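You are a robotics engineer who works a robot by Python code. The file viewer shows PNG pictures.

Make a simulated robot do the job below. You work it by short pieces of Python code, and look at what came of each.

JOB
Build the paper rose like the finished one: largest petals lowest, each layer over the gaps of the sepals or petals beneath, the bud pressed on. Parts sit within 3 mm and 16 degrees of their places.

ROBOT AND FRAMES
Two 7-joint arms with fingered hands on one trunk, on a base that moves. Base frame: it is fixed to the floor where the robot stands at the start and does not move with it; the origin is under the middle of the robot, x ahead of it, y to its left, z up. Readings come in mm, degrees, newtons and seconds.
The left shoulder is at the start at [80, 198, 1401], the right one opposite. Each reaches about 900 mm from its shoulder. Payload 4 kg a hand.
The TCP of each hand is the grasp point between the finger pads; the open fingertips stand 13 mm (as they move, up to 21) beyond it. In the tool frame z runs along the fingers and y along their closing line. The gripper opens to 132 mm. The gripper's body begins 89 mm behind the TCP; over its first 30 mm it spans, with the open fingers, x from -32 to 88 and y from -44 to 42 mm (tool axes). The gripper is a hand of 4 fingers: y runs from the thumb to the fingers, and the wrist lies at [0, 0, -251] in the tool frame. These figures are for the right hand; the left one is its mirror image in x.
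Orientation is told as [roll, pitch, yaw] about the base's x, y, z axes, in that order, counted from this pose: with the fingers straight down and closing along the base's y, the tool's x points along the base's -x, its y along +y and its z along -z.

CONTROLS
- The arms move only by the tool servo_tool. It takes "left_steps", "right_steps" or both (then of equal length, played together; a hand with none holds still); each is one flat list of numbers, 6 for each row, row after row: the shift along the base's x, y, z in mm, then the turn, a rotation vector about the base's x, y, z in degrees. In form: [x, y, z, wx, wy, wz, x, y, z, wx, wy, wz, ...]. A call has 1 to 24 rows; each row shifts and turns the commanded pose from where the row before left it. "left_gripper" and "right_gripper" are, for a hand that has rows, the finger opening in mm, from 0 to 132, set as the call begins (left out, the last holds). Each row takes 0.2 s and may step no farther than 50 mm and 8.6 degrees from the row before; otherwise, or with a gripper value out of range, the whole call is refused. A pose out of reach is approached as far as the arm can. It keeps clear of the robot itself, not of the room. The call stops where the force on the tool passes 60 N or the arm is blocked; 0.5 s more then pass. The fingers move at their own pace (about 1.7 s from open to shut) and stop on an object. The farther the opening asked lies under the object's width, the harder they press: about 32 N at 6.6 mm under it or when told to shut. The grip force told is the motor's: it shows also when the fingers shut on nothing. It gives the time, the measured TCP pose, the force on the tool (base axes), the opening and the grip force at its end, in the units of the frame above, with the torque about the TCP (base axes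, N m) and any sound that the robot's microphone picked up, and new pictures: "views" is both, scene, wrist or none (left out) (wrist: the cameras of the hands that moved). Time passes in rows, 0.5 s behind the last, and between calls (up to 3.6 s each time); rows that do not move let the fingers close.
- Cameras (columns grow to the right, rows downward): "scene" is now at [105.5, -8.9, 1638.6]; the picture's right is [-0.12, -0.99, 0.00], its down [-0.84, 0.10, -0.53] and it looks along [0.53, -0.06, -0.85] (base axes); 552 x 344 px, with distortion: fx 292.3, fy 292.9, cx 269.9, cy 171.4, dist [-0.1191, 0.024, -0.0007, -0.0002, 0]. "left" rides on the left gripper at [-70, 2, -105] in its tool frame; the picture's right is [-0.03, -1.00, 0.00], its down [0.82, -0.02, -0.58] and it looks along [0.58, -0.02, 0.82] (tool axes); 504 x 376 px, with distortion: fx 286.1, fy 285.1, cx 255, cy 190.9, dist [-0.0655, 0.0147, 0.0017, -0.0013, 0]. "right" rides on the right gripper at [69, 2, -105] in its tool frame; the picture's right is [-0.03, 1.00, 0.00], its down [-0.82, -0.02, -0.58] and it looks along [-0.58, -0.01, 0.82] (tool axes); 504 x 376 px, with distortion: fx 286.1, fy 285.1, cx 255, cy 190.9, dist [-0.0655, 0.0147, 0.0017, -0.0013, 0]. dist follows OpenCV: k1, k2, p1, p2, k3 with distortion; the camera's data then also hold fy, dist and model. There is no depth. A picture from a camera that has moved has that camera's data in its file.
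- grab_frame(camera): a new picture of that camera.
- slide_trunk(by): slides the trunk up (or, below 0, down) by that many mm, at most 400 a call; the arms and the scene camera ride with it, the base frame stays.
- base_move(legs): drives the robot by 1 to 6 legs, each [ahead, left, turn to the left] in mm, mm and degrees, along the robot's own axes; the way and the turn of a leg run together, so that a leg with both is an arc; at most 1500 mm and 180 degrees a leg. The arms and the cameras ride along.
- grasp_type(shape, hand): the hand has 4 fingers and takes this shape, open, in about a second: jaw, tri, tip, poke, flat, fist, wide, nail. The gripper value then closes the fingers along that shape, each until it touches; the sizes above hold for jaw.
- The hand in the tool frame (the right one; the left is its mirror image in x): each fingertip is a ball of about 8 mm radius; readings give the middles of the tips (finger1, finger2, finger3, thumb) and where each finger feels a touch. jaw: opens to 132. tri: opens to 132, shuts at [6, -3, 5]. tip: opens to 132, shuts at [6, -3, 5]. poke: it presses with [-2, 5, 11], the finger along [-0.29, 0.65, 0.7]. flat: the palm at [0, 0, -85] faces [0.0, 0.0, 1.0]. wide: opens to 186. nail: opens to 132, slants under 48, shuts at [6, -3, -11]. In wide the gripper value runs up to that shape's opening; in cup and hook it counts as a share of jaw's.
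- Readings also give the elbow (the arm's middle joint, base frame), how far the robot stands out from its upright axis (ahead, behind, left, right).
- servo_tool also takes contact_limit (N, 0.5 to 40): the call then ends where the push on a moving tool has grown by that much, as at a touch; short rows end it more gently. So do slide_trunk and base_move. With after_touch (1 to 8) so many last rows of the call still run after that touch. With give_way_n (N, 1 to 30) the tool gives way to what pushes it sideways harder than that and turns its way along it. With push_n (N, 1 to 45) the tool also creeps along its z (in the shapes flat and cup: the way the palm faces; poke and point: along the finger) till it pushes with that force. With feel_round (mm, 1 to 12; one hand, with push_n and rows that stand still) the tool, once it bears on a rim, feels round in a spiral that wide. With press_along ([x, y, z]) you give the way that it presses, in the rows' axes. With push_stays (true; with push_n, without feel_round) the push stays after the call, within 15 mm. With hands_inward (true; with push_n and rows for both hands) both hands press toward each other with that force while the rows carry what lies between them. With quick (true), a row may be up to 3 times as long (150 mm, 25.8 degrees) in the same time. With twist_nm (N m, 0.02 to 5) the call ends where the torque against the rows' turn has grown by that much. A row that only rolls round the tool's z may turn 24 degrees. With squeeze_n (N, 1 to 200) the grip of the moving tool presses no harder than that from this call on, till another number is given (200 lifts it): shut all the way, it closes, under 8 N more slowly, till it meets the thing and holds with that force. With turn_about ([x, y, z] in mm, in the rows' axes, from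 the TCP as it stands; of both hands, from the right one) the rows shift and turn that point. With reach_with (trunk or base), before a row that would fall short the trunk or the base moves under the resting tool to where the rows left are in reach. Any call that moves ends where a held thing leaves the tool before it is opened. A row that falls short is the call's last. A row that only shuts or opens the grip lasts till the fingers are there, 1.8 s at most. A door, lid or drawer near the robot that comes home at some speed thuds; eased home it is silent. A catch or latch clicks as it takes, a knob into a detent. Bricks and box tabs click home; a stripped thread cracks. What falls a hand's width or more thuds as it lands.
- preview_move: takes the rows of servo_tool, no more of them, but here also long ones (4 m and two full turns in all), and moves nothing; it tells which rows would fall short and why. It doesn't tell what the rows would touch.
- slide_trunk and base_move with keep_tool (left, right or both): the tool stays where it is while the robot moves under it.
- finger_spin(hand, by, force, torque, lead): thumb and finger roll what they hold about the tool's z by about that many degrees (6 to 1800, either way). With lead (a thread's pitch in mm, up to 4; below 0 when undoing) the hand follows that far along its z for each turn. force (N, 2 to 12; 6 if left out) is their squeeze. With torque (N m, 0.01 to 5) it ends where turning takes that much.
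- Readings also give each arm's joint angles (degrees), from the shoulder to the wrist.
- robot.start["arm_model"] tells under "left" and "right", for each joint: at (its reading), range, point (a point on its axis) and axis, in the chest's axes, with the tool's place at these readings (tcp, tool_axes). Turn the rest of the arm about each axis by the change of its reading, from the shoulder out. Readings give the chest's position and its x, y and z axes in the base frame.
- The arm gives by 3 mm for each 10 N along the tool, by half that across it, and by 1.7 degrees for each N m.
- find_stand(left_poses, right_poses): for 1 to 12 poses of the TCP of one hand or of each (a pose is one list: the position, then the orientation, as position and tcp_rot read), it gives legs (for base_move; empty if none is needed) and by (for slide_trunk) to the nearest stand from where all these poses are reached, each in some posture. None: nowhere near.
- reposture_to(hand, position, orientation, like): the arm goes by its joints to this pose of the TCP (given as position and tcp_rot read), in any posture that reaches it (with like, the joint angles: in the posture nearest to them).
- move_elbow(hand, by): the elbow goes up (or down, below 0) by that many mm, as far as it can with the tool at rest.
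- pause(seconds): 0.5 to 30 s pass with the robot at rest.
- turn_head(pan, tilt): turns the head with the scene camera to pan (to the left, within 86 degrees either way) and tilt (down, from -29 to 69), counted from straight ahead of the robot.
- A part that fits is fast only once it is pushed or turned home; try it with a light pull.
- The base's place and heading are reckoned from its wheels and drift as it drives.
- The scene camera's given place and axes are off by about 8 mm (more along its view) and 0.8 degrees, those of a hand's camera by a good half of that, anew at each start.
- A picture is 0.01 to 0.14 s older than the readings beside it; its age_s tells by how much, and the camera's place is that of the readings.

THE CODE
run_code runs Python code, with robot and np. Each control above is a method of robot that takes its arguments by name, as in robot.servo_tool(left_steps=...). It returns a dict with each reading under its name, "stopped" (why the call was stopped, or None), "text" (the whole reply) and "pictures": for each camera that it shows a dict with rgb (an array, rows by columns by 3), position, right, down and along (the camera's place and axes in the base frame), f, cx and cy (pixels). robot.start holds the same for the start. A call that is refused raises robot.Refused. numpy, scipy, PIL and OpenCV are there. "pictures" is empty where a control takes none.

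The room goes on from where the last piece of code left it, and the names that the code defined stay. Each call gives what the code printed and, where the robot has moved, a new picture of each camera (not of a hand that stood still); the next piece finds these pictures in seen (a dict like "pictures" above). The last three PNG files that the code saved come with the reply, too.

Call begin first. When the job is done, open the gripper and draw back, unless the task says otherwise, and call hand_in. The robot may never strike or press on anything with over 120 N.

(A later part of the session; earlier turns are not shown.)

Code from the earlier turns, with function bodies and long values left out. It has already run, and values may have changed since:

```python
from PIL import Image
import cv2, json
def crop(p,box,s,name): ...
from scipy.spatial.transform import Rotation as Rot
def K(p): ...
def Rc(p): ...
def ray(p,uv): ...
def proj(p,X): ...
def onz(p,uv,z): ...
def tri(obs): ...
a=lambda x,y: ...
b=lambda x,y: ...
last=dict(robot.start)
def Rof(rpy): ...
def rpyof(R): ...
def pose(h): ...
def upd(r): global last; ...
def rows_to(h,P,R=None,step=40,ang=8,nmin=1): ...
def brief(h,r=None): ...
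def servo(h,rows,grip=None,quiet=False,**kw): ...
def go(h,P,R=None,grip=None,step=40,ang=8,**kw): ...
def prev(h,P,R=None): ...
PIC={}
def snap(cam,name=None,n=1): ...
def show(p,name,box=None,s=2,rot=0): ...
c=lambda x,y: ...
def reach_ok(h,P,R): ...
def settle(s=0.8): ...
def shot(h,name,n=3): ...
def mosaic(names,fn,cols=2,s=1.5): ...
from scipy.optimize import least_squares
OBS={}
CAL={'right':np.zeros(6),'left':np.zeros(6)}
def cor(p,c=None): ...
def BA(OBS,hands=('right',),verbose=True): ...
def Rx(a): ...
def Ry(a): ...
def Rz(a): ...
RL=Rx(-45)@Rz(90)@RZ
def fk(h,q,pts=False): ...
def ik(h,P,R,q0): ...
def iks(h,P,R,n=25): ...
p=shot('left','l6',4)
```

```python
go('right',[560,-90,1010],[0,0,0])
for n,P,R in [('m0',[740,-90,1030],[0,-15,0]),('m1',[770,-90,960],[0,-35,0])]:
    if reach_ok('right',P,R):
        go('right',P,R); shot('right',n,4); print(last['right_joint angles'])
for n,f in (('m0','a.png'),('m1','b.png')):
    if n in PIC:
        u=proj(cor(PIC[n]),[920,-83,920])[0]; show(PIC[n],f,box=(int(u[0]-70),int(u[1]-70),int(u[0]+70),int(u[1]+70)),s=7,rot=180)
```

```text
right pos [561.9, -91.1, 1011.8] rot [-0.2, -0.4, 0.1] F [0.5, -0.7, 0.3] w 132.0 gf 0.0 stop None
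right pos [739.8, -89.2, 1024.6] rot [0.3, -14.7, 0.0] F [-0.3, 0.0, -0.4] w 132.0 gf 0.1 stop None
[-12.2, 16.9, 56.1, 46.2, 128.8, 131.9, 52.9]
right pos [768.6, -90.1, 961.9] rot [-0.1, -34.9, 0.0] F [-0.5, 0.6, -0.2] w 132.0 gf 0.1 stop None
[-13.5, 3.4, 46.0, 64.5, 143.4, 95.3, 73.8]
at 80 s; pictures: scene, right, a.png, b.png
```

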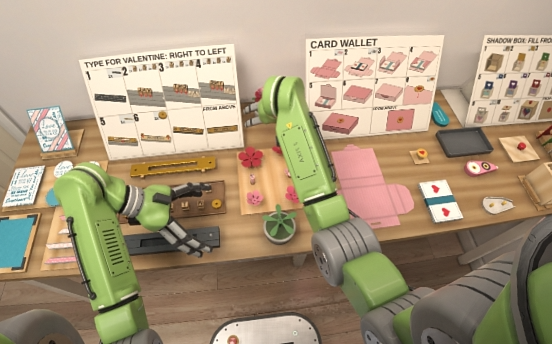

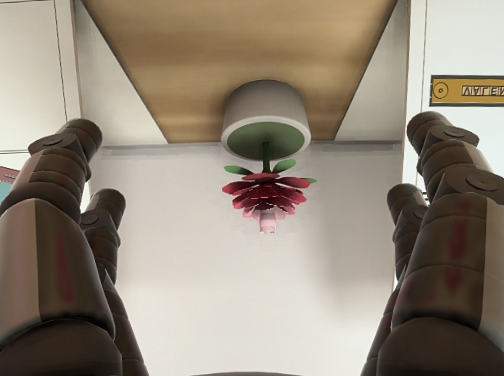

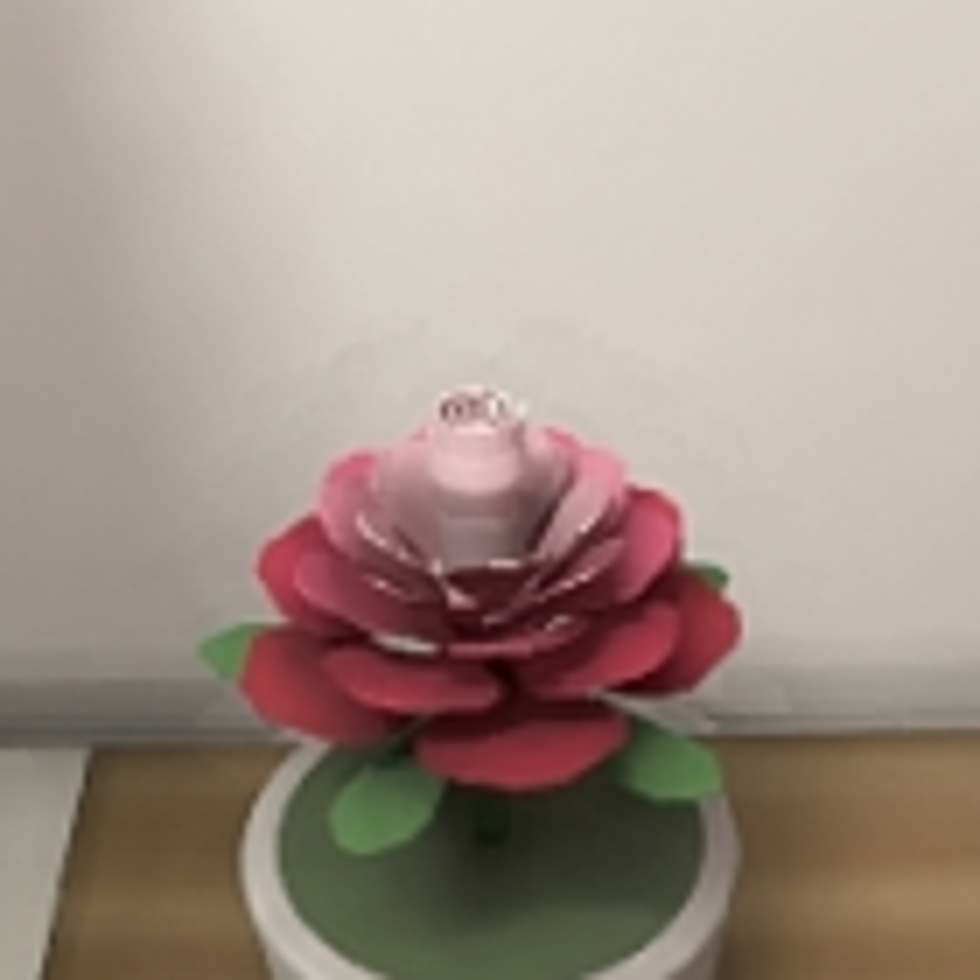

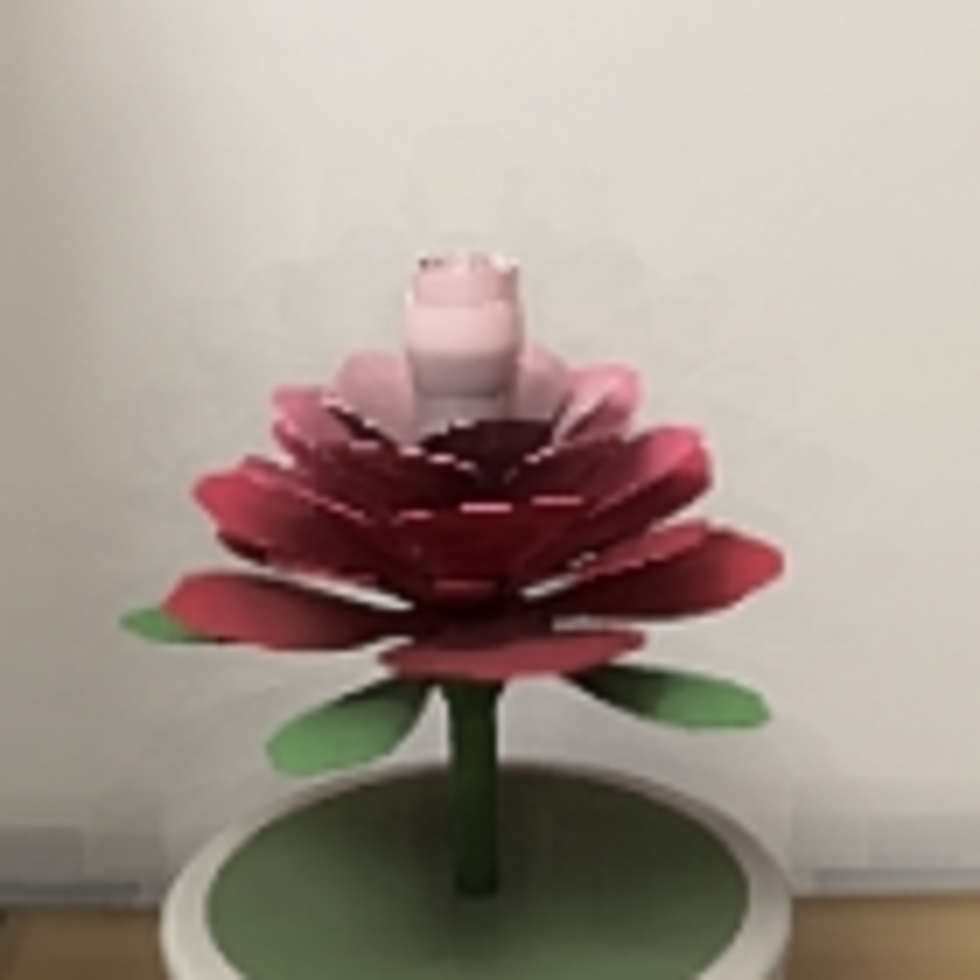

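```python
go('right',[700,-100,990],[0,-10,0],quiet=True)
for n,P,R in [('f0',[720,-100,925],[0,5,0]),('f1',[690,-110,920],[0,0,60]),('f2',[660,-70,930],[0,0,-60])]:
    if n=='f2': go('right',[670,-90,950],[0,0,0],quiet=True)
    if reach_ok('right',P,R):
        go('right',P,R); shot('right',n,4); print(last['right_joint angles'])
mosaic([n for n in ['f0','f1','f2'] if n in PIC],'a.png')
```

```text
right pos [720.7, -97.5, 924.3] rot [-0.1, 5.1, 0.1] F [-0.1, -0.3, -0.7] w 132.0 gf 0.0 stop None
[-10.0, 33.0, 36.8, 28.4, 134.3, 129.2, 53.6]
right pos [690.0, -112.6, 921.1] rot [0.1, 0.0, 60.1] F [0.4, 0.4, -0.5] w 132.0 gf 0.1 stop None
[-9.4, 13.0, 57.7, 30.0, 135.9, 125.4, -4.7]
right pos [661.6, -68.1, 929.9] rot [0.3, -0.1, -60.0] F [0.2, -0.6, -0.6] w 132.0 gf 0.0 stop None
[-14.9, 13.1, 42.0, 55.7, 123.7, 143.1, 108.8]
at 92 s; pictures: scene, right, a.png
```

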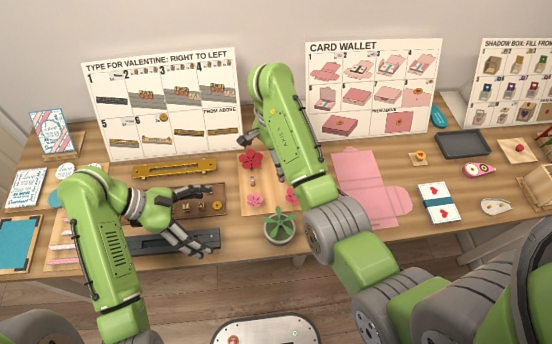

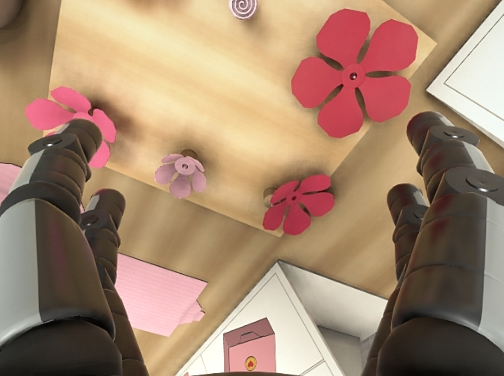

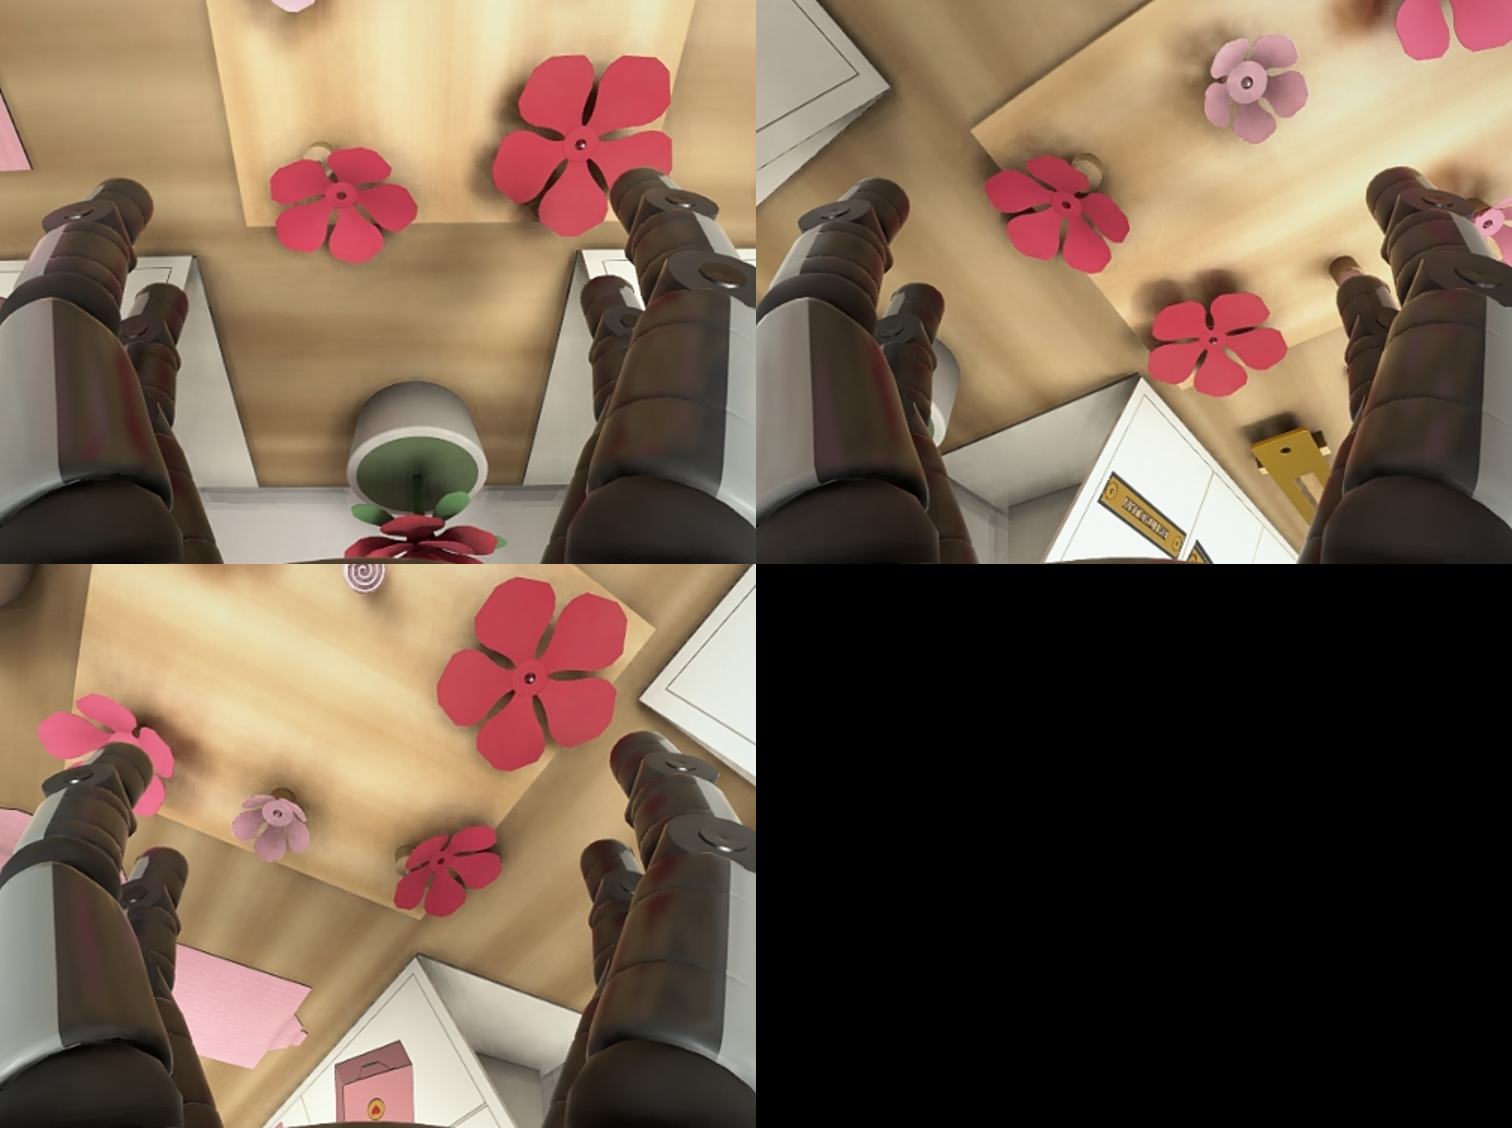

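```python
def addm(names,raw):
    for i,n in enumerate(names):
        for k,(x,y) in raw.get(n,{}).items():
            OBS[(n,k)]=((x-756*(i%2)+.5)/1.5-.5,(y-564*(i//2)+.5)/1.5-.5)
addm(['f0','f1','f2'],{'f0':dict(big=(582,145),fallen=(342,195),BR=(246,226)),
'f1':dict(small=(1246,83),fallen=(1066,205),big=(1214,341),lpink=(1490,225),BR=(970,131)),
'f2':dict(bud=(364,574),big=(530,679),small=(278,814),fallen=(441,861),BL=(655,629),BR=(421,920))})
addm(['s0','s1','s2'],{'s0':dict(pink=(288,189),lpink=(467,187),small=(301,285),bud=(464,293),big=(450,353),FR=(222,132),FL=(533,127),BR=(277,373),tip=(364,34)),
's1':dict(pink=(1058,281),lpink=(1222,277),bud=(1220,371),FR=(998,229),FL=(1283,224),BR=(1046,428),tip=(1136,211),sep=(1135,183)),
's2':dict(pink=(202,699),lpink=(321,841),bud=(239,903),FR=(204,595),FL=(389,850),tip=(402,763),sep=(398,735))})
for n,d in {'l2':dict(FL=(762,962),FR=(758,705),tip=(934,524),sep=(930,607),bud=(441,752),big=(213,814)),
 'l5':dict(FL=(1352,993),BL=(22,955),bud=(746,661),big=(367,769)),
 'l6':dict(sep=(764,661),FR=(598,768),lpink=(316,997),bud=(14,872))}.items():
    for k,uv in d.items(): OBS[(n,k)]=c(*uv)
CAMT={'right':np.array([69,2,-105.]),'left':np.array([-70,2,-105.])}
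def BA2(OBS,sp=0.7,sr=0.1):
    ks=sorted({k for _,k in OBS}); ns=sorted({n for n,_ in OBS})
    X0=[tri([(cor(PIC[n]),uv) for (n,kk),uv in OBS.items() if kk==k])[0] for k in ks]
    def unpack(x):
        return {'right':x[:6],'left':x[6:12]},dict(zip(ks,x[12:12+3*len(ks)].reshape(-1,3))),dict(zip(ns,x[12+3*len(ks):].reshape(-1,6)))
    def f(x):
        C,X,D=unpack(x); res=[]
        for n in ns:
            kk=[k for (m,k) in OBS if m==n]
            res.append((proj(cor(PIC[n],C[PIC[n]['h']]+D[n]),[X[k] for k in kk])-[OBS[(n,k)] for k in kk]).ravel()/0.4)
        return np.concatenate(res+[x[:12]/np.tile([3,3,3,.4,.4,.4],2)]+[D[n]/np.array([sp]*3+[sr]*3) for n in ns])
    s=least_squares(f,np.concatenate([CAL['right'],CAL['left'],np.ravel(X0),np.zeros(6*len(ns))]),loss='soft_l1',f_scale=2)
    C,X,D=unpack(s.x); sd=np.sqrt(np.diag(np.linalg.inv(s.jac.T@s.jac)))
    print(C['right'].round(2),sd[:6].round(2)); print(C['left'].round(2),sd[6:12].round(2)); print('rms px',0.4*np.sqrt((s.fun[:2*len(OBS)]**2).mean()))
    for k in ks: print(k,X[k].round(1))
    for n in ns:
        p=PIC[n]; print(n,'dworld',(Rc(p).T@D[n][:3]).round(1),'tcp-derived minus cam',(p['tcp']+p['R']@CAMT[p['h']]-p['position']).round(1))
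    return C,X,D
C,PT,DV=BA2(OBS); CAL.update(C)
```

```text
[1.79 1.7  1.19 0.02 0.29 0.36] [0.49 1.31 1.87 0.1  0.11 0.14]
[-3.97  0.63  3.7  -0.59  0.11 -0.19] [0.97 2.15 0.98 0.2  0.19 0.14]
rms px 0.38413036912525034
BL [741.2  24.8 841.4]
BR [ 741.7 -165.2  842.5]
FL [531.5  24.3 841.9]
FR [ 531.6 -165.4  841. ]
big [701.5 -16.8 857.4]
bud [626.7 -15.5 881.6]
fallen [ 725.5 -117.5  847. ]
lpink [563.2 -15.3 856.8]
pink [ 563.  -125.7  857.5]
sep [472.8 -70.6 914.5]
small [ 635.4 -125.7  857.2]
tip [472.9 -70.  943.5]
c0 dworld [-0.5 -0.5 -1.4] tcp-derived minus cam [-1.7 -0.2 -2.1]
c1 dworld [ 0.3  0.5 -0.6] tcp-derived minus cam [ 0.1  0.6 -1.2]
c2 dworld [ 0.5 -0.1 -0.7] tcp-derived minus cam [-0.8  0.1 -0.9]
c3 dworld [ 0.  -0.8 -0.7] tcp-derived minus cam [-0.7 -1.8 -2.1]
c4 dworld [0.6 0.4 0.5] tcp-derived minus cam [ 1.8 -0.  -0.5]
c5 dworld [ 0.2 -0.3  0.5] tcp-derived minus cam [ 1.1 -1.2 -0.1]
f0 dworld [ 0.1 -0.3 -0.2] tcp-derived minus cam [-0.5  1.4 -0.3]
f1 dworld [0.7 1.1 0.2] tcp-derived minus cam [0.3 1.6 0.2]
f2 dworld [-0.7 -0.1  0.6] tcp-derived minus cam [ 0.2 -0.6 -0.1]
l2 dworld [-0.  -0.1  0.3] tcp-derived minus cam [-1.3  1.5  1. ]
l5 dworld [-0.4 -0.4  0. ] tcp-derived minus cam [-2.   0.   0.6]
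l6 dworld [ 0.3  0.4 -0.3] tcp-derived minus cam [-0.3  0.8 -1.2]
s0 dworld [-0.3  1.   0.7] tcp-derived minus cam [0. 1. 1.]
s1 dworld [-0.7 -0.3  0. ] tcp-derived minus cam [ 0.3  1.8 -0.3]
s2 dworld [-0.1  0.   0.8] tcp-derived minus cam [-1.1  1.5  1. ]
at 92 s; pictures: none, as the robot has not moved
```

```python
def cam(n):
    p=PIC[n] if isinstance(n,str) else n
    if isinstance(n,str) and n in DV: return cor(p,CAL[p['h']]+DV[n])
    q=dict(p); q['position']=0.5*(np.array(p['position'])+p['tcp']+p['R']@CAMT[p['h']]); return cor(q)
def zoom(n,X,half,s,fn=None,draw=None,rot=0):
    p=cam(n); u=proj(p,X)[0]; x0,y0=int(round(u[0]))-half,int(round(u[1]))-half
    im=Image.fromarray(p['rgb']).crop((x0,y0,x0+2*half,y0+2*half)).resize((2*half*s,2*half*s),Image.BICUBIC)
    if draw is not None:
        A=np.array(im)
        for pts,col in draw:
            uv=(proj(p,pts)-[x0,y0]+.5)*s-.5
            if len(uv)==1: cv2.drawMarker(A,tuple(int(v) for v in uv[0].round()),col,cv2.MARKER_CROSS,12,1)
            else: cv2.polylines(A,[(uv*16).round().astype(np.int32)],False,col,1,cv2.LINE_AA,4)
        im=Image.fromarray(A)
    if rot: im=im.rotate(rot)
    if fn: im.save(fn)
    return im
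def grid(ims,fn,cols=2):
    w=max(i.width for i in ims);h=max(i.height for i in ims)
    M=Image.new('RGB',(w*cols,h*((len(ims)+cols-1)//cols)))
    for i,im in enumerate(ims): M.paste(im,((i%cols)*w,(i//cols)*h))
    M.save(fn)
grid([zoom('f2',PT['big'],72,5),zoom('l5',PT['big'],72,5,rot=180),zoom('l5',PT['lpink'],45,8,rot=180),zoom('l5',PT['fallen'],45,8,rot=180)],'a.png')
```

```text
at 92 s; pictures: a.png
```

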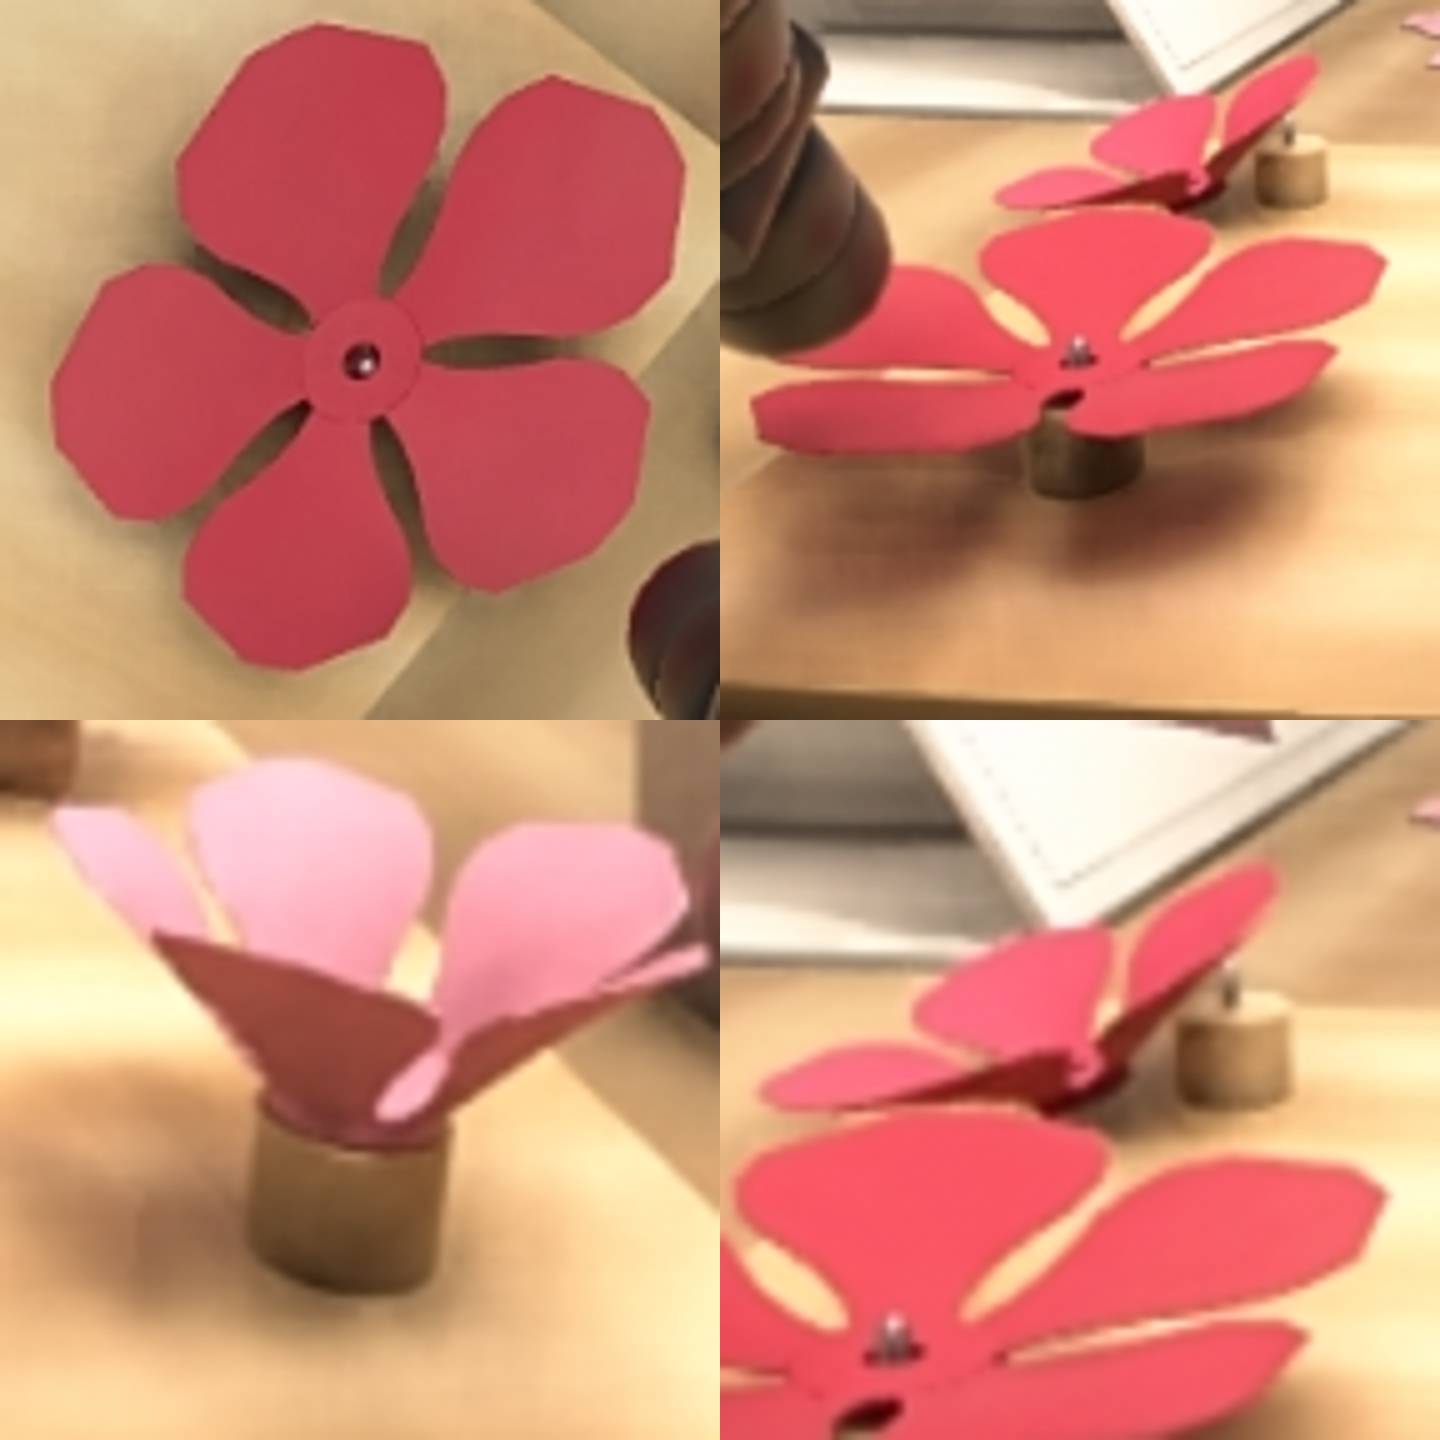

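```python
SS=np.array([0,.15,.3,.45,.6,.72,.82,.93,1.0])
WW=np.array([.27,.36,.58,.82,.98,1.0,.90,.58,.14])
def petal(sh,ww=None):
    # sh: Rtip, Htip, W, cross curvature, lengthwise bow
    ww=WW if ww is None else ww
    Rt,H,W,cc,bow=sh; s=np.concatenate([SS,SS[::-1]]); t=np.concatenate([ww,-ww[::-1]])*W
    r0=6.0; z0=-1.0; d=np.array([Rt-r0,H-z0]); L=np.linalg.norm(d); nrm=np.array([-d[1],d[0]])/L
    off=cc*(t/W)**2+bow*4*s*(1-s)
    return np.stack([r0+s*d[0]+off*nrm[0],t,z0+s*d[1]+off*nrm[1]],1)
th=np.linspace(0,2*np.pi,14,endpoint=False)
def layer(sh,ww=None,hub=True):
    P=petal(sh,ww); out=[P@Rz(72*i).T for i in range(5)]
    if hub: out+= [np.stack([7*np.cos(th),7*np.sin(th),0*th+z],1) for z in (0,-3.5)]
    return out
def Rl(ps): return Rot.from_rotvec([ps[3],ps[4],0],degrees=True).as_matrix()@Rz(ps[5])
def place(polys,ps):
    R=Rl(ps); return [P@R.T+np.array(ps[:3]) for P in polys]
def sdist(pts,poly):
    a_=poly; b_=np.roll(poly,-1,0); e=b_-a_; w=pts[:,None]-a_[None]
    t=np.clip((w*e).sum(2)/((e*e).sum(1)+1e-9),0,1); d=np.sqrt(((w-t[...,None]*e)**2).sum(2)).min(1)
    y=pts[:,1:2]; cr=((a_[:,1]>y)!=(b_[:,1]>y))&(pts[:,0:1]<a_[:,0]+(y-a_[:,1])*e[:,0]/(e[:,1]+1e-12))
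    return np.where(cr.sum(1)%2==1,-d,d)
def fproj(p,X):
    if '_R' not in p or p.get('_id') is not p['right']: p['_R']=Rc(p); p['_id']=p['right']
    Y=(X-p['position'])@p['_R'].T; x=Y[:,0]/Y[:,2]; y=Y[:,1]/Y[:,2]; k1,k2,p1,p2,_=p['dist']; r2=x*x+y*y; g=1+k1*r2+k2*r2*r2
    return np.stack([p['f']*(x*g+2*p1*x*y+p2*(r2+2*x*x))+p['cx'],p['fy']*(y*g+p1*(r2+2*y*y)+2*p2*x*y)+p['cy']],1)
def pinkness(rgb):
    lab=cv2.cvtColor(rgb.astype(np.float32)/255,cv2.COLOR_RGB2Lab); return lab[...,1]-0.6*lab[...,2],lab
def contour(p,polys,thr,margin=7,green=False,dark=30):
    m,lab=pinkness(p['rgb'])
    if green: m=-lab[...,1]
    U=3; M=cv2.resize(m,None,fx=U,fy=U,interpolation=cv2.INTER_CUBIC)>thr
    cs,_=cv2.findContours(M.astype(np.uint8),cv2.RETR_LIST,cv2.CHAIN_APPROX_NONE)
    cs=[c_[::3,0] for c_ in cs if len(c_)>40]
    if not cs: return np.zeros((0,2))
    pts=(np.concatenate(cs)+.5)/U-.5
    dk=cv2.dilate(((lab[...,0]<dark)&(m<thr*0.6)).astype(np.uint8),np.ones((5,5)))
    ij=pts.round().astype(int).clip([0,0],[503,375]); ok=(dk[ij[:,1],ij[:,0]]==0)&(pts>2).all(1)&(pts<[501,373]).all(1)
    pts=pts[ok]
    if len(pts)==0: return pts
    d=np.min([sdist(pts,fproj(p,P)) for P in polys],0)
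    return pts[np.abs(d)<margin]
def fit(views,ps,sh,thr,fit_shape=False,fit_w=False,margins=(8,4,2.5),shift=True,green=False,mask=None,prior=None):
    global WW
    ps=np.array(ps,float); sh=np.array(sh,float); cams=[cam(n) for n in views]; ww=WW.copy()
    sft=np.zeros((len(cams),2))
    for mg in margins:
        cons=[contour(p,place(layer(sh,ww),ps),thr if np.isscalar(thr) else thr[i],mg,green) for i,p in enumerate(cams)]
        if mask is not None: cons=[c_[mask(i,c_)] if len(c_) else c_ for i,c_ in enumerate(cons)]
        def un(x):
            i=6; s_=sh; w_=ww; f_=sft
            if fit_shape: s_=x[i:i+5]; i+=5
            if fit_w: w_=x[i:i+9]; i+=9
            if shift: f_=x[i:].reshape(-1,2)
            return x[:6],s_,w_,f_
        def f(x):
            ps_,s_,w_,f_=un(x); polys=place(layer(s_,w_),ps_); res=[]
            for p,pts,o in zip(cams,cons,f_):
                if len(pts): res.append(np.min([sdist(pts+o,fproj(p,P)) for P in polys],0))
            ex=[f_.ravel()*2.0] if shift else []
            if fit_w: ex.append([(w_[5]-1)*100])
            if prior is not None: ex.append((ps_-prior[0])/prior[1])
            return np.concatenate(res+ex)
        x0=np.concatenate([ps]+([sh] if fit_shape else [])+([ww] if fit_w else [])+([sft.ravel()] if shift else []))
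        s=least_squares(f,x0,loss='soft_l1',f_scale=0.5,max_nfev=25,diff_step=None,x_scale='jac')
        ps,sh,ww,sft=un(s.x)
    if fit_w: WW=ww
    print('pose',ps.round(1),'shape',sh.round(1),'n',[len(c_) for c_ in cons],'med',np.median(np.abs(s.fun)).round(2))
    return ps,sh
def ov(n,ps,sh,half=60,s=5,rot=0):
    polys=place(layer(sh),ps); return zoom(n,ps[:3]+np.array([0,0,6]),half,s,draw=[(np.vstack([P,P[:1]]),(0,255,255)) for P in polys[:6]],rot=rot)
SH={};PS={}
import time; t0=time.time()
PS['big'],SH['big']=fit(['f2','f1','f0','c3','c5','l5'],[*PT['big'],0,0,0],[39,9,15,0,0],16,True,False)
PS['big'],SH['big']=fit(['f2','f1','f0','c3','c5','l5'],PS['big'],SH['big'],16,True,True,margins=(2.5,))
print(WW.round(2),time.time()-t0)
grid([ov(n,PS['big'],SH['big'],70,5) for n in ['f2','f1','c5','l5']],'a.png')
```

```text
pose [ 7.016e+02 -1.720e+01  8.545e+02 -0.000e+00 -2.000e-01  1.000e-01] shape [37.8  8.3 15.  -0.9  3.4] n [525, 302, 380, 312, 497, 407] med 0.38
pose [ 7.015e+02 -1.710e+01  8.567e+02 -0.000e+00 -1.000e-01  1.000e-01] shape [38.   6.3 14.7  0.3  1.1] n [525, 302, 380, 312, 497, 407] med 0.17
[0.27 0.36 0.6  0.9  1.02 1.   0.88 0.49 0.25] 32.02658414840698
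at 92 s; pictures: a.png
```

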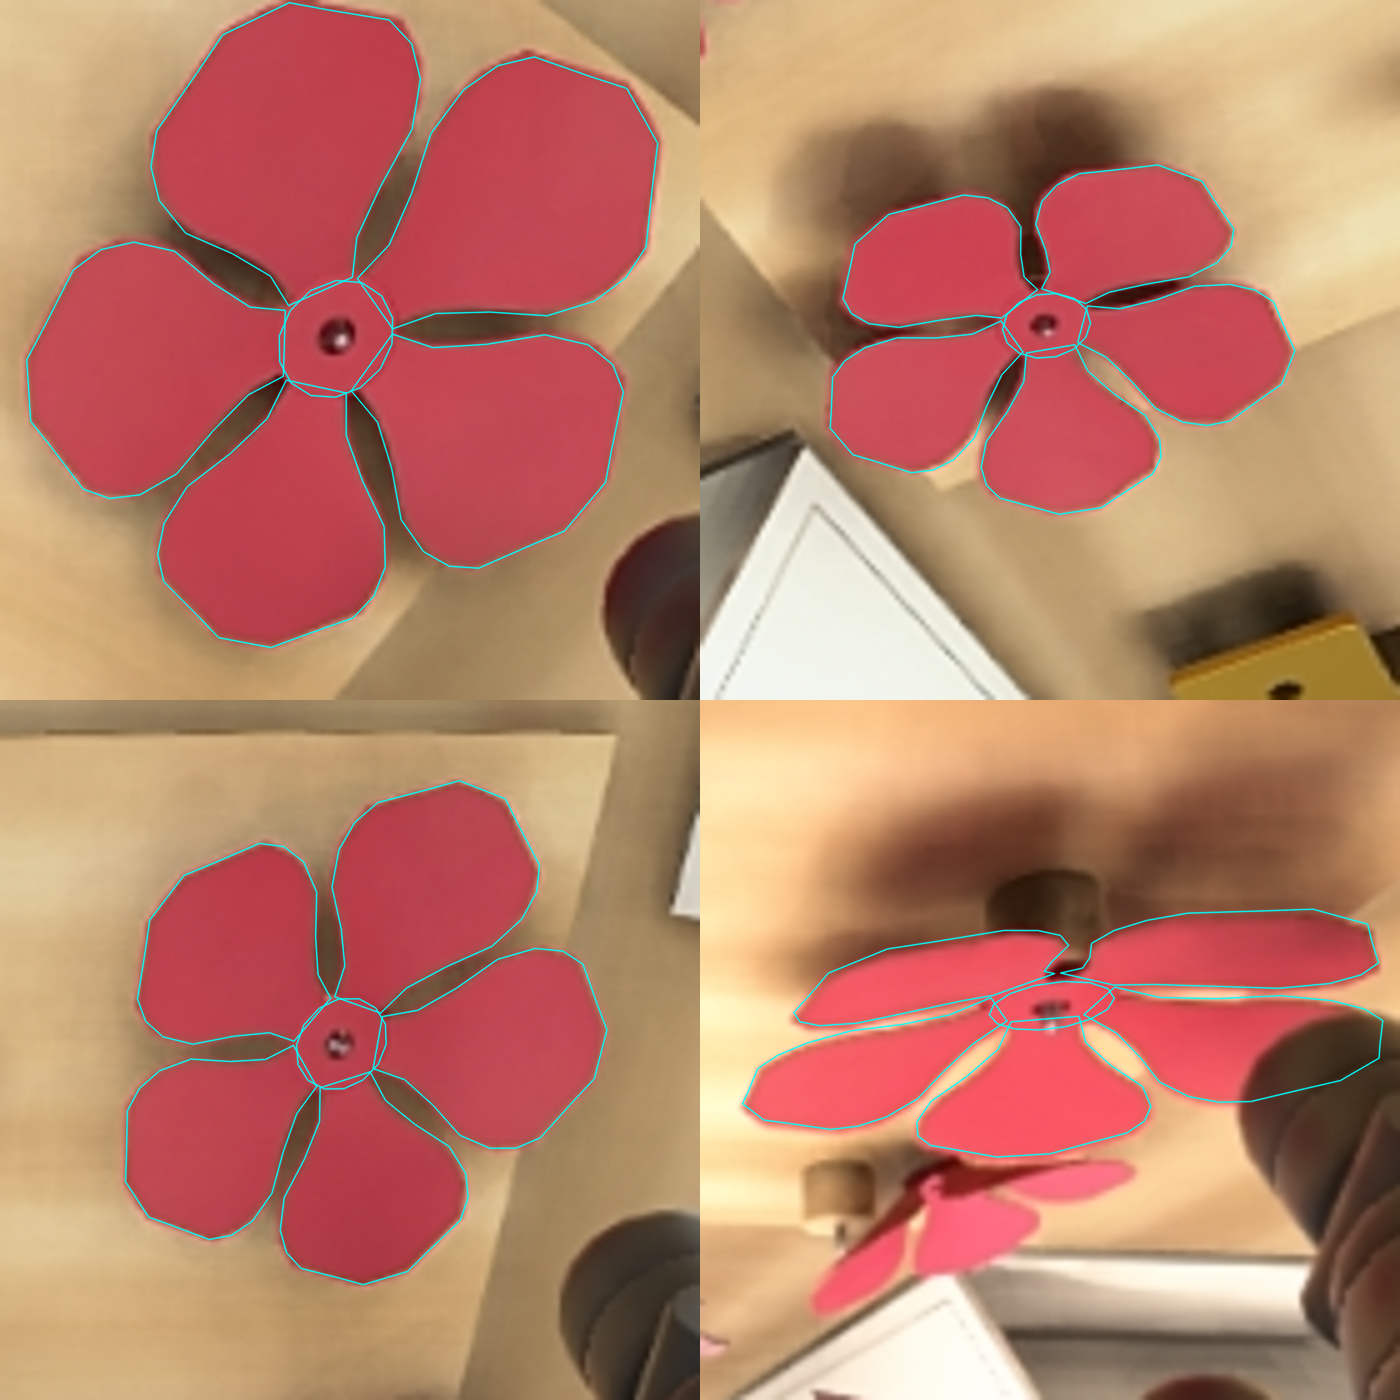

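```python
np.set_printoptions(suppress=True,linewidth=150)
pr=lambda P,s=0.7:(np.array([*P,0,0,0.]),np.array([s,s,s,1e3,1e3,1e3]))
PS['pink'],SH['pink']=fit(['c0','c1','c2','c3','c4','s2','s1'],[*PT['pink'],0,0,36],[29,16,11,0.3,1],14,True,prior=pr(PT['pink'],.2))
PS['lpink'],SH['lpink']=fit(['c0','c1','c4','c5','s0','s2','l5'],[*PT['lpink'],0,0,-12],[23,19,9,0.3,1],10,True,prior=pr(PT['lpink'],.2))
PS['small'],SH['small']=fit(['f1','f2','c2','c3','c0','c1'],[*PT['small'],0,0,0],[17,19,7,0.3,1],4,True,prior=pr(PT['small'],.2))
PS['fallen'],SH['fallen']=fit(['f0','f1','f2','c2','c1','c5','c4'],[*PT['fallen'],-8,20,10],[34,12,13,0.3,1],18,True,prior=pr(PT['fallen'],.2))
grid([ov(n,PS[k],SH[k],45,5) for k,ns in [('pink',['c2','s2','l5']),('lpink',['c4','s2','l5']),('small',['f1','f2','l5']),('fallen',['f0','f1','l5'])] for n in ns],'a.png',3)
```

```text
pose [ 563.2 -125.8  857.5   -0.2    0.2   34.1] shape [28.3 14.2 11.4  0.1  1.7] n [325, 357, 384, 325, 282, 329, 206] med 0.18
pose [563.1 -15.3 857.    0.3   0.2 -20.9] shape [23.3 15.4  9.5  0.8  0.9] n [226, 251, 344, 295, 218, 175, 240] med 0.22
pose [ 635.4 -125.7  857.3   -0.2    0.1   -4. ] shape [18.2 13.8  7.6  0.2  1.1] n [325, 208, 217, 239, 123, 180] med 0.19
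pose [ 725.5 -117.7  847.    -4.8   19.6   13.3] shape [33.1 11.6 13.1  0.6  1.5] n [423, 297, 262, 297, 173, 157, 115] med 0.16
at 92 s; pictures: a.png
```

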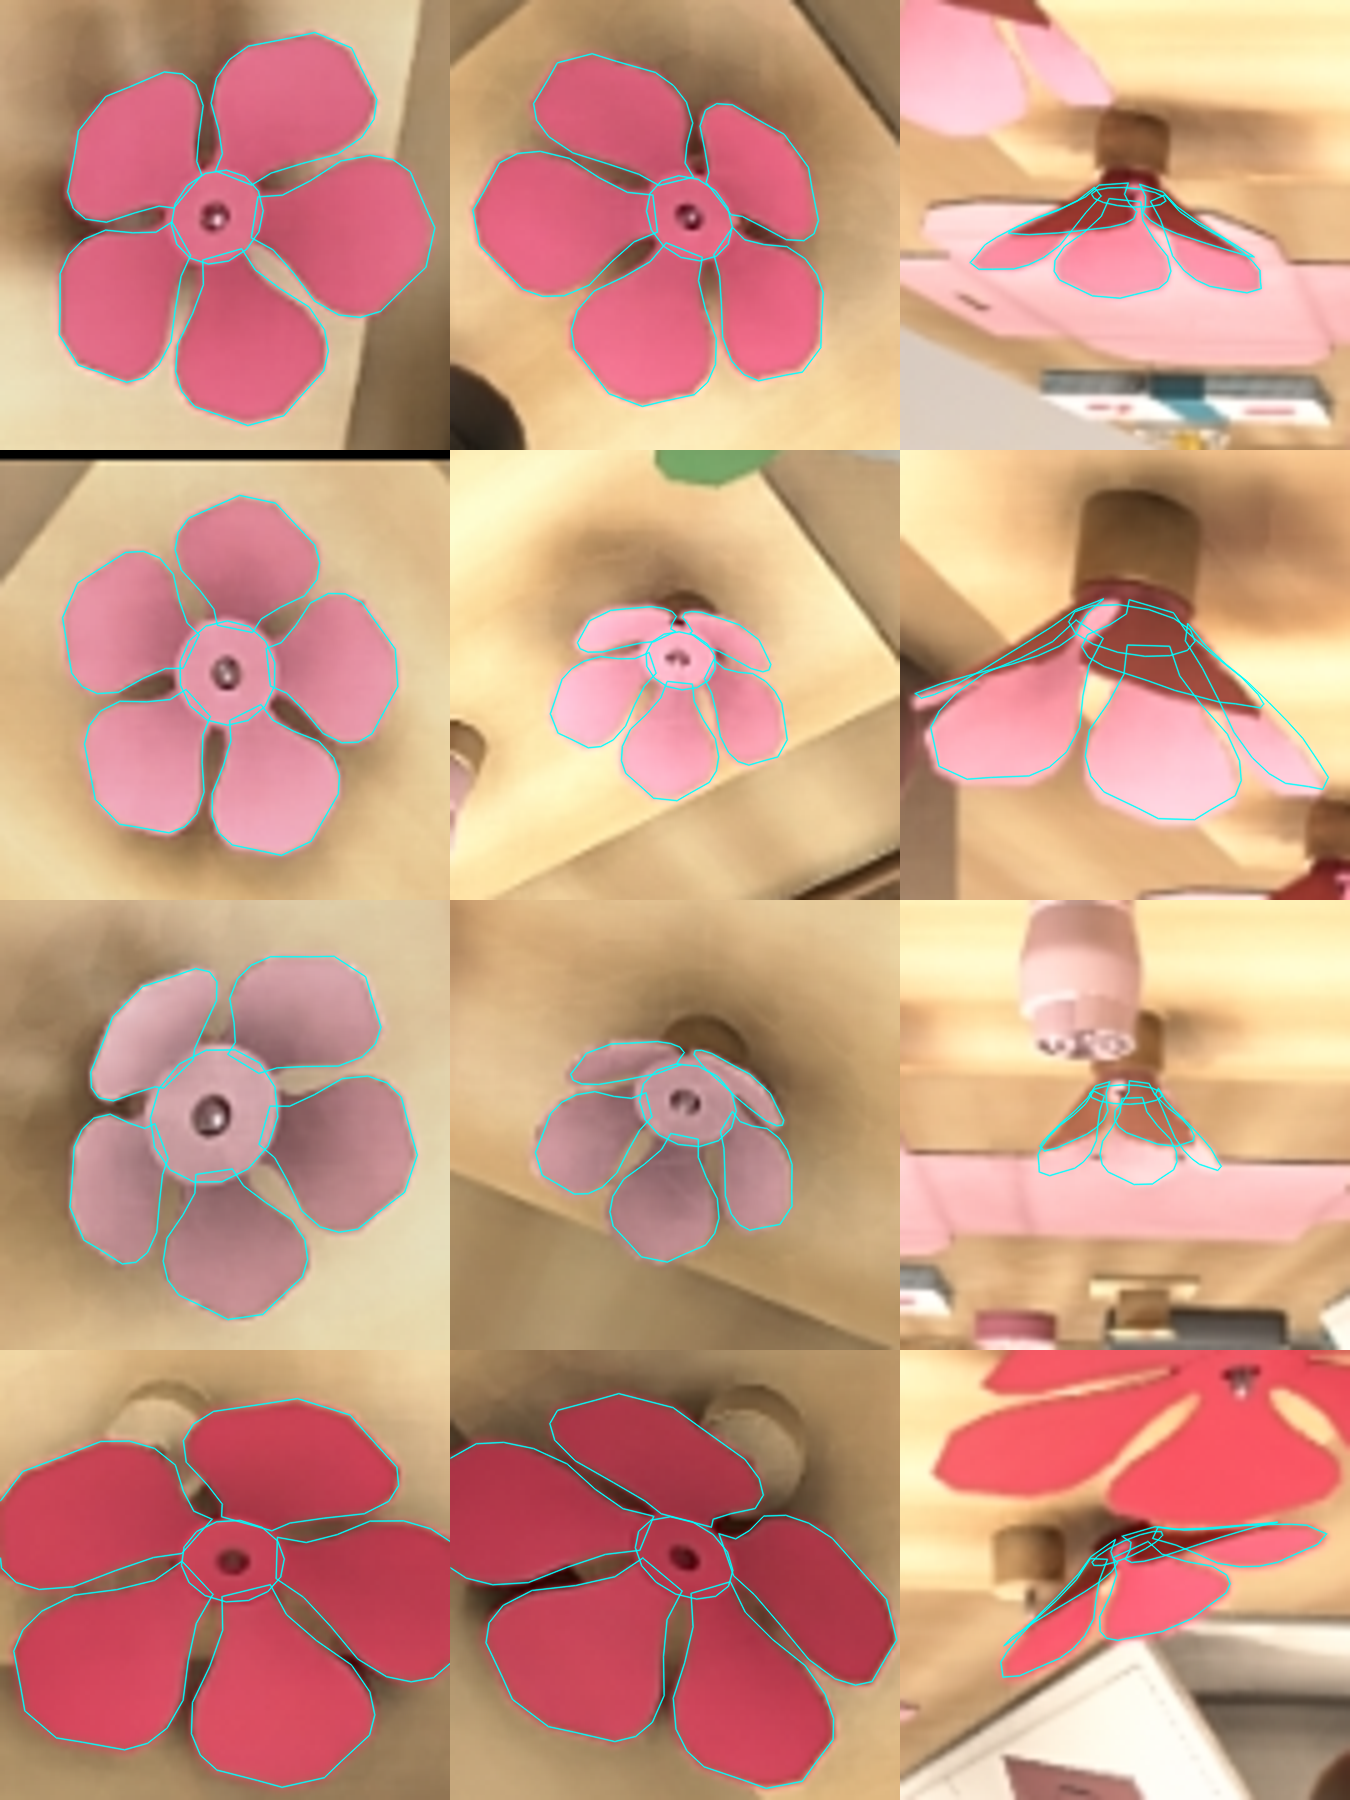

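```python
PS['sep'],SH['sep']=fit(['s0','s1','s2','l6'],[*PT['sep'],0,0,0],[43,0,6.5,0,0],24,True,green=True,prior=pr(PT['sep'],.2))
grid([ov(n,PS['sep'],SH['sep'],75,4) for n in ['s0','s1','s2','l6']],'a.png')
go('right',[560,-120,990],[0,0,0])
for shp in ['jaw','tri','tip']:
    r=upd(robot.grasp_type(shape=shp,hand='right'))
    for w in [90,70,50,30,12]:
        r=servo('right',[[0]*6]*3,w,quiet=True); print(shp,w,r['right_grip_width'],r['right_fingertips'])
        if w in (50,12): shot('right',f'g_{shp}{w}',1)
    servo('right',[[0]*6]*3,100,quiet=True)
mosaic([f'g_{s}{w}' for s in ['jaw','tri','tip'] for w in (50,12)],'b.png',2,1.2)
```

```text
pose [472.9 -70.6 914.5   2.2   0.4   0.2] shape [45.4  1.6  4.9 -0.1 -0.2] n [355, 199, 509, 189] med 0.71
right pos [559.4, -119.7, 990.9] rot [0.0, -0.1, 0.3] F [-0.3, -0.2, 0.0] w 132.0 gf 0.1 stop None
jaw 90 88.8 [[18.3, 52.8, 5.9], [-17.2, 53.3, 5.8], [-17.5, -52.8, 6.2], [18.6, -53.6, 5.1]]
jaw 70 70.0 [[18.0, 42.8, 5.0], [-18.4, 43.4, 5.1], [-18.7, -43.6, 4.4], [18.3, -43.3, 5.0]]
jaw 50 49.7 [[18.1, 33.0, 4.8], [-18.4, 33.5, 5.0], [-18.0, -32.9, 5.4], [17.7, -33.1, 5.0]]
jaw 30 29.8 [[18.2, 23.0, 5.3], [-18.0, 22.6, 5.4], [-18.1, -22.6, 6.1], [18.3, -22.3, 5.4]]
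jaw 12 12.5 [[18.1, 14.5, 4.8], [-17.4, 14.7, 5.0], [-17.6, -14.1, 5.0], [18.1, -14.0, 5.2]]
tri 90 87.9 [[18.1, 53.5, 5.6], [-18.1, 53.0, 5.2], [-18.1, -53.5, 4.7], [17.8, -53.7, 5.0]]
tri 70 69.0 [[17.9, 41.7, 5.1], [-17.4, 41.7, 5.7], [-17.1, -42.1, 5.2], [17.6, -42.9, 4.8]]
tri 50 49.3 [[17.7, 32.7, 5.0], [-18.1, 32.7, 5.1], [-17.8, -32.9, 5.0], [18.5, -31.6, 5.6]]
tri 30 28.2 [[18.0, 22.4, 4.9], [-17.8, 22.1, 4.7], [-17.7, -23.1, 4.7], [17.7, -22.8, 5.0]]
tri 12 12.1 [[17.5, 13.7, 4.9], [-18.7, 13.8, 4.5], [-18.3, -13.0, 5.7], [17.4, -15.0, 4.8]]
tip 90 88.2 [[17.4, 53.1, 5.3], [-18.3, 53.6, 4.9], [-18.4, -53.4, 5.1], [18.4, -52.8, 5.4]]
tip 70 68.8 [[18.0, 42.6, 4.5], [-18.1, 41.2, 5.3], [-18.3, -41.9, 4.1], [18.3, -43.7, 4.8]]
tip 50 49.9 [[18.1, 32.1, 5.0], [-18.1, 32.9, 5.3], [-18.3, -32.9, 5.0], [18.6, -33.6, 4.9]]
tip 30 29.7 [[17.3, 22.1, 5.0], [-17.9, 22.1, 4.6], [-18.5, -21.6, 5.3], [17.6, -23.0, 5.2]]
tip 12 11.5 [[19.1, 13.6, 5.5], [-18.0, 12.7, 5.4], [-17.7, -12.3, 4.5], [17.6, -12.8, 4.8]]
at 131 s; pictures: scene, right, a.png, b.png
```

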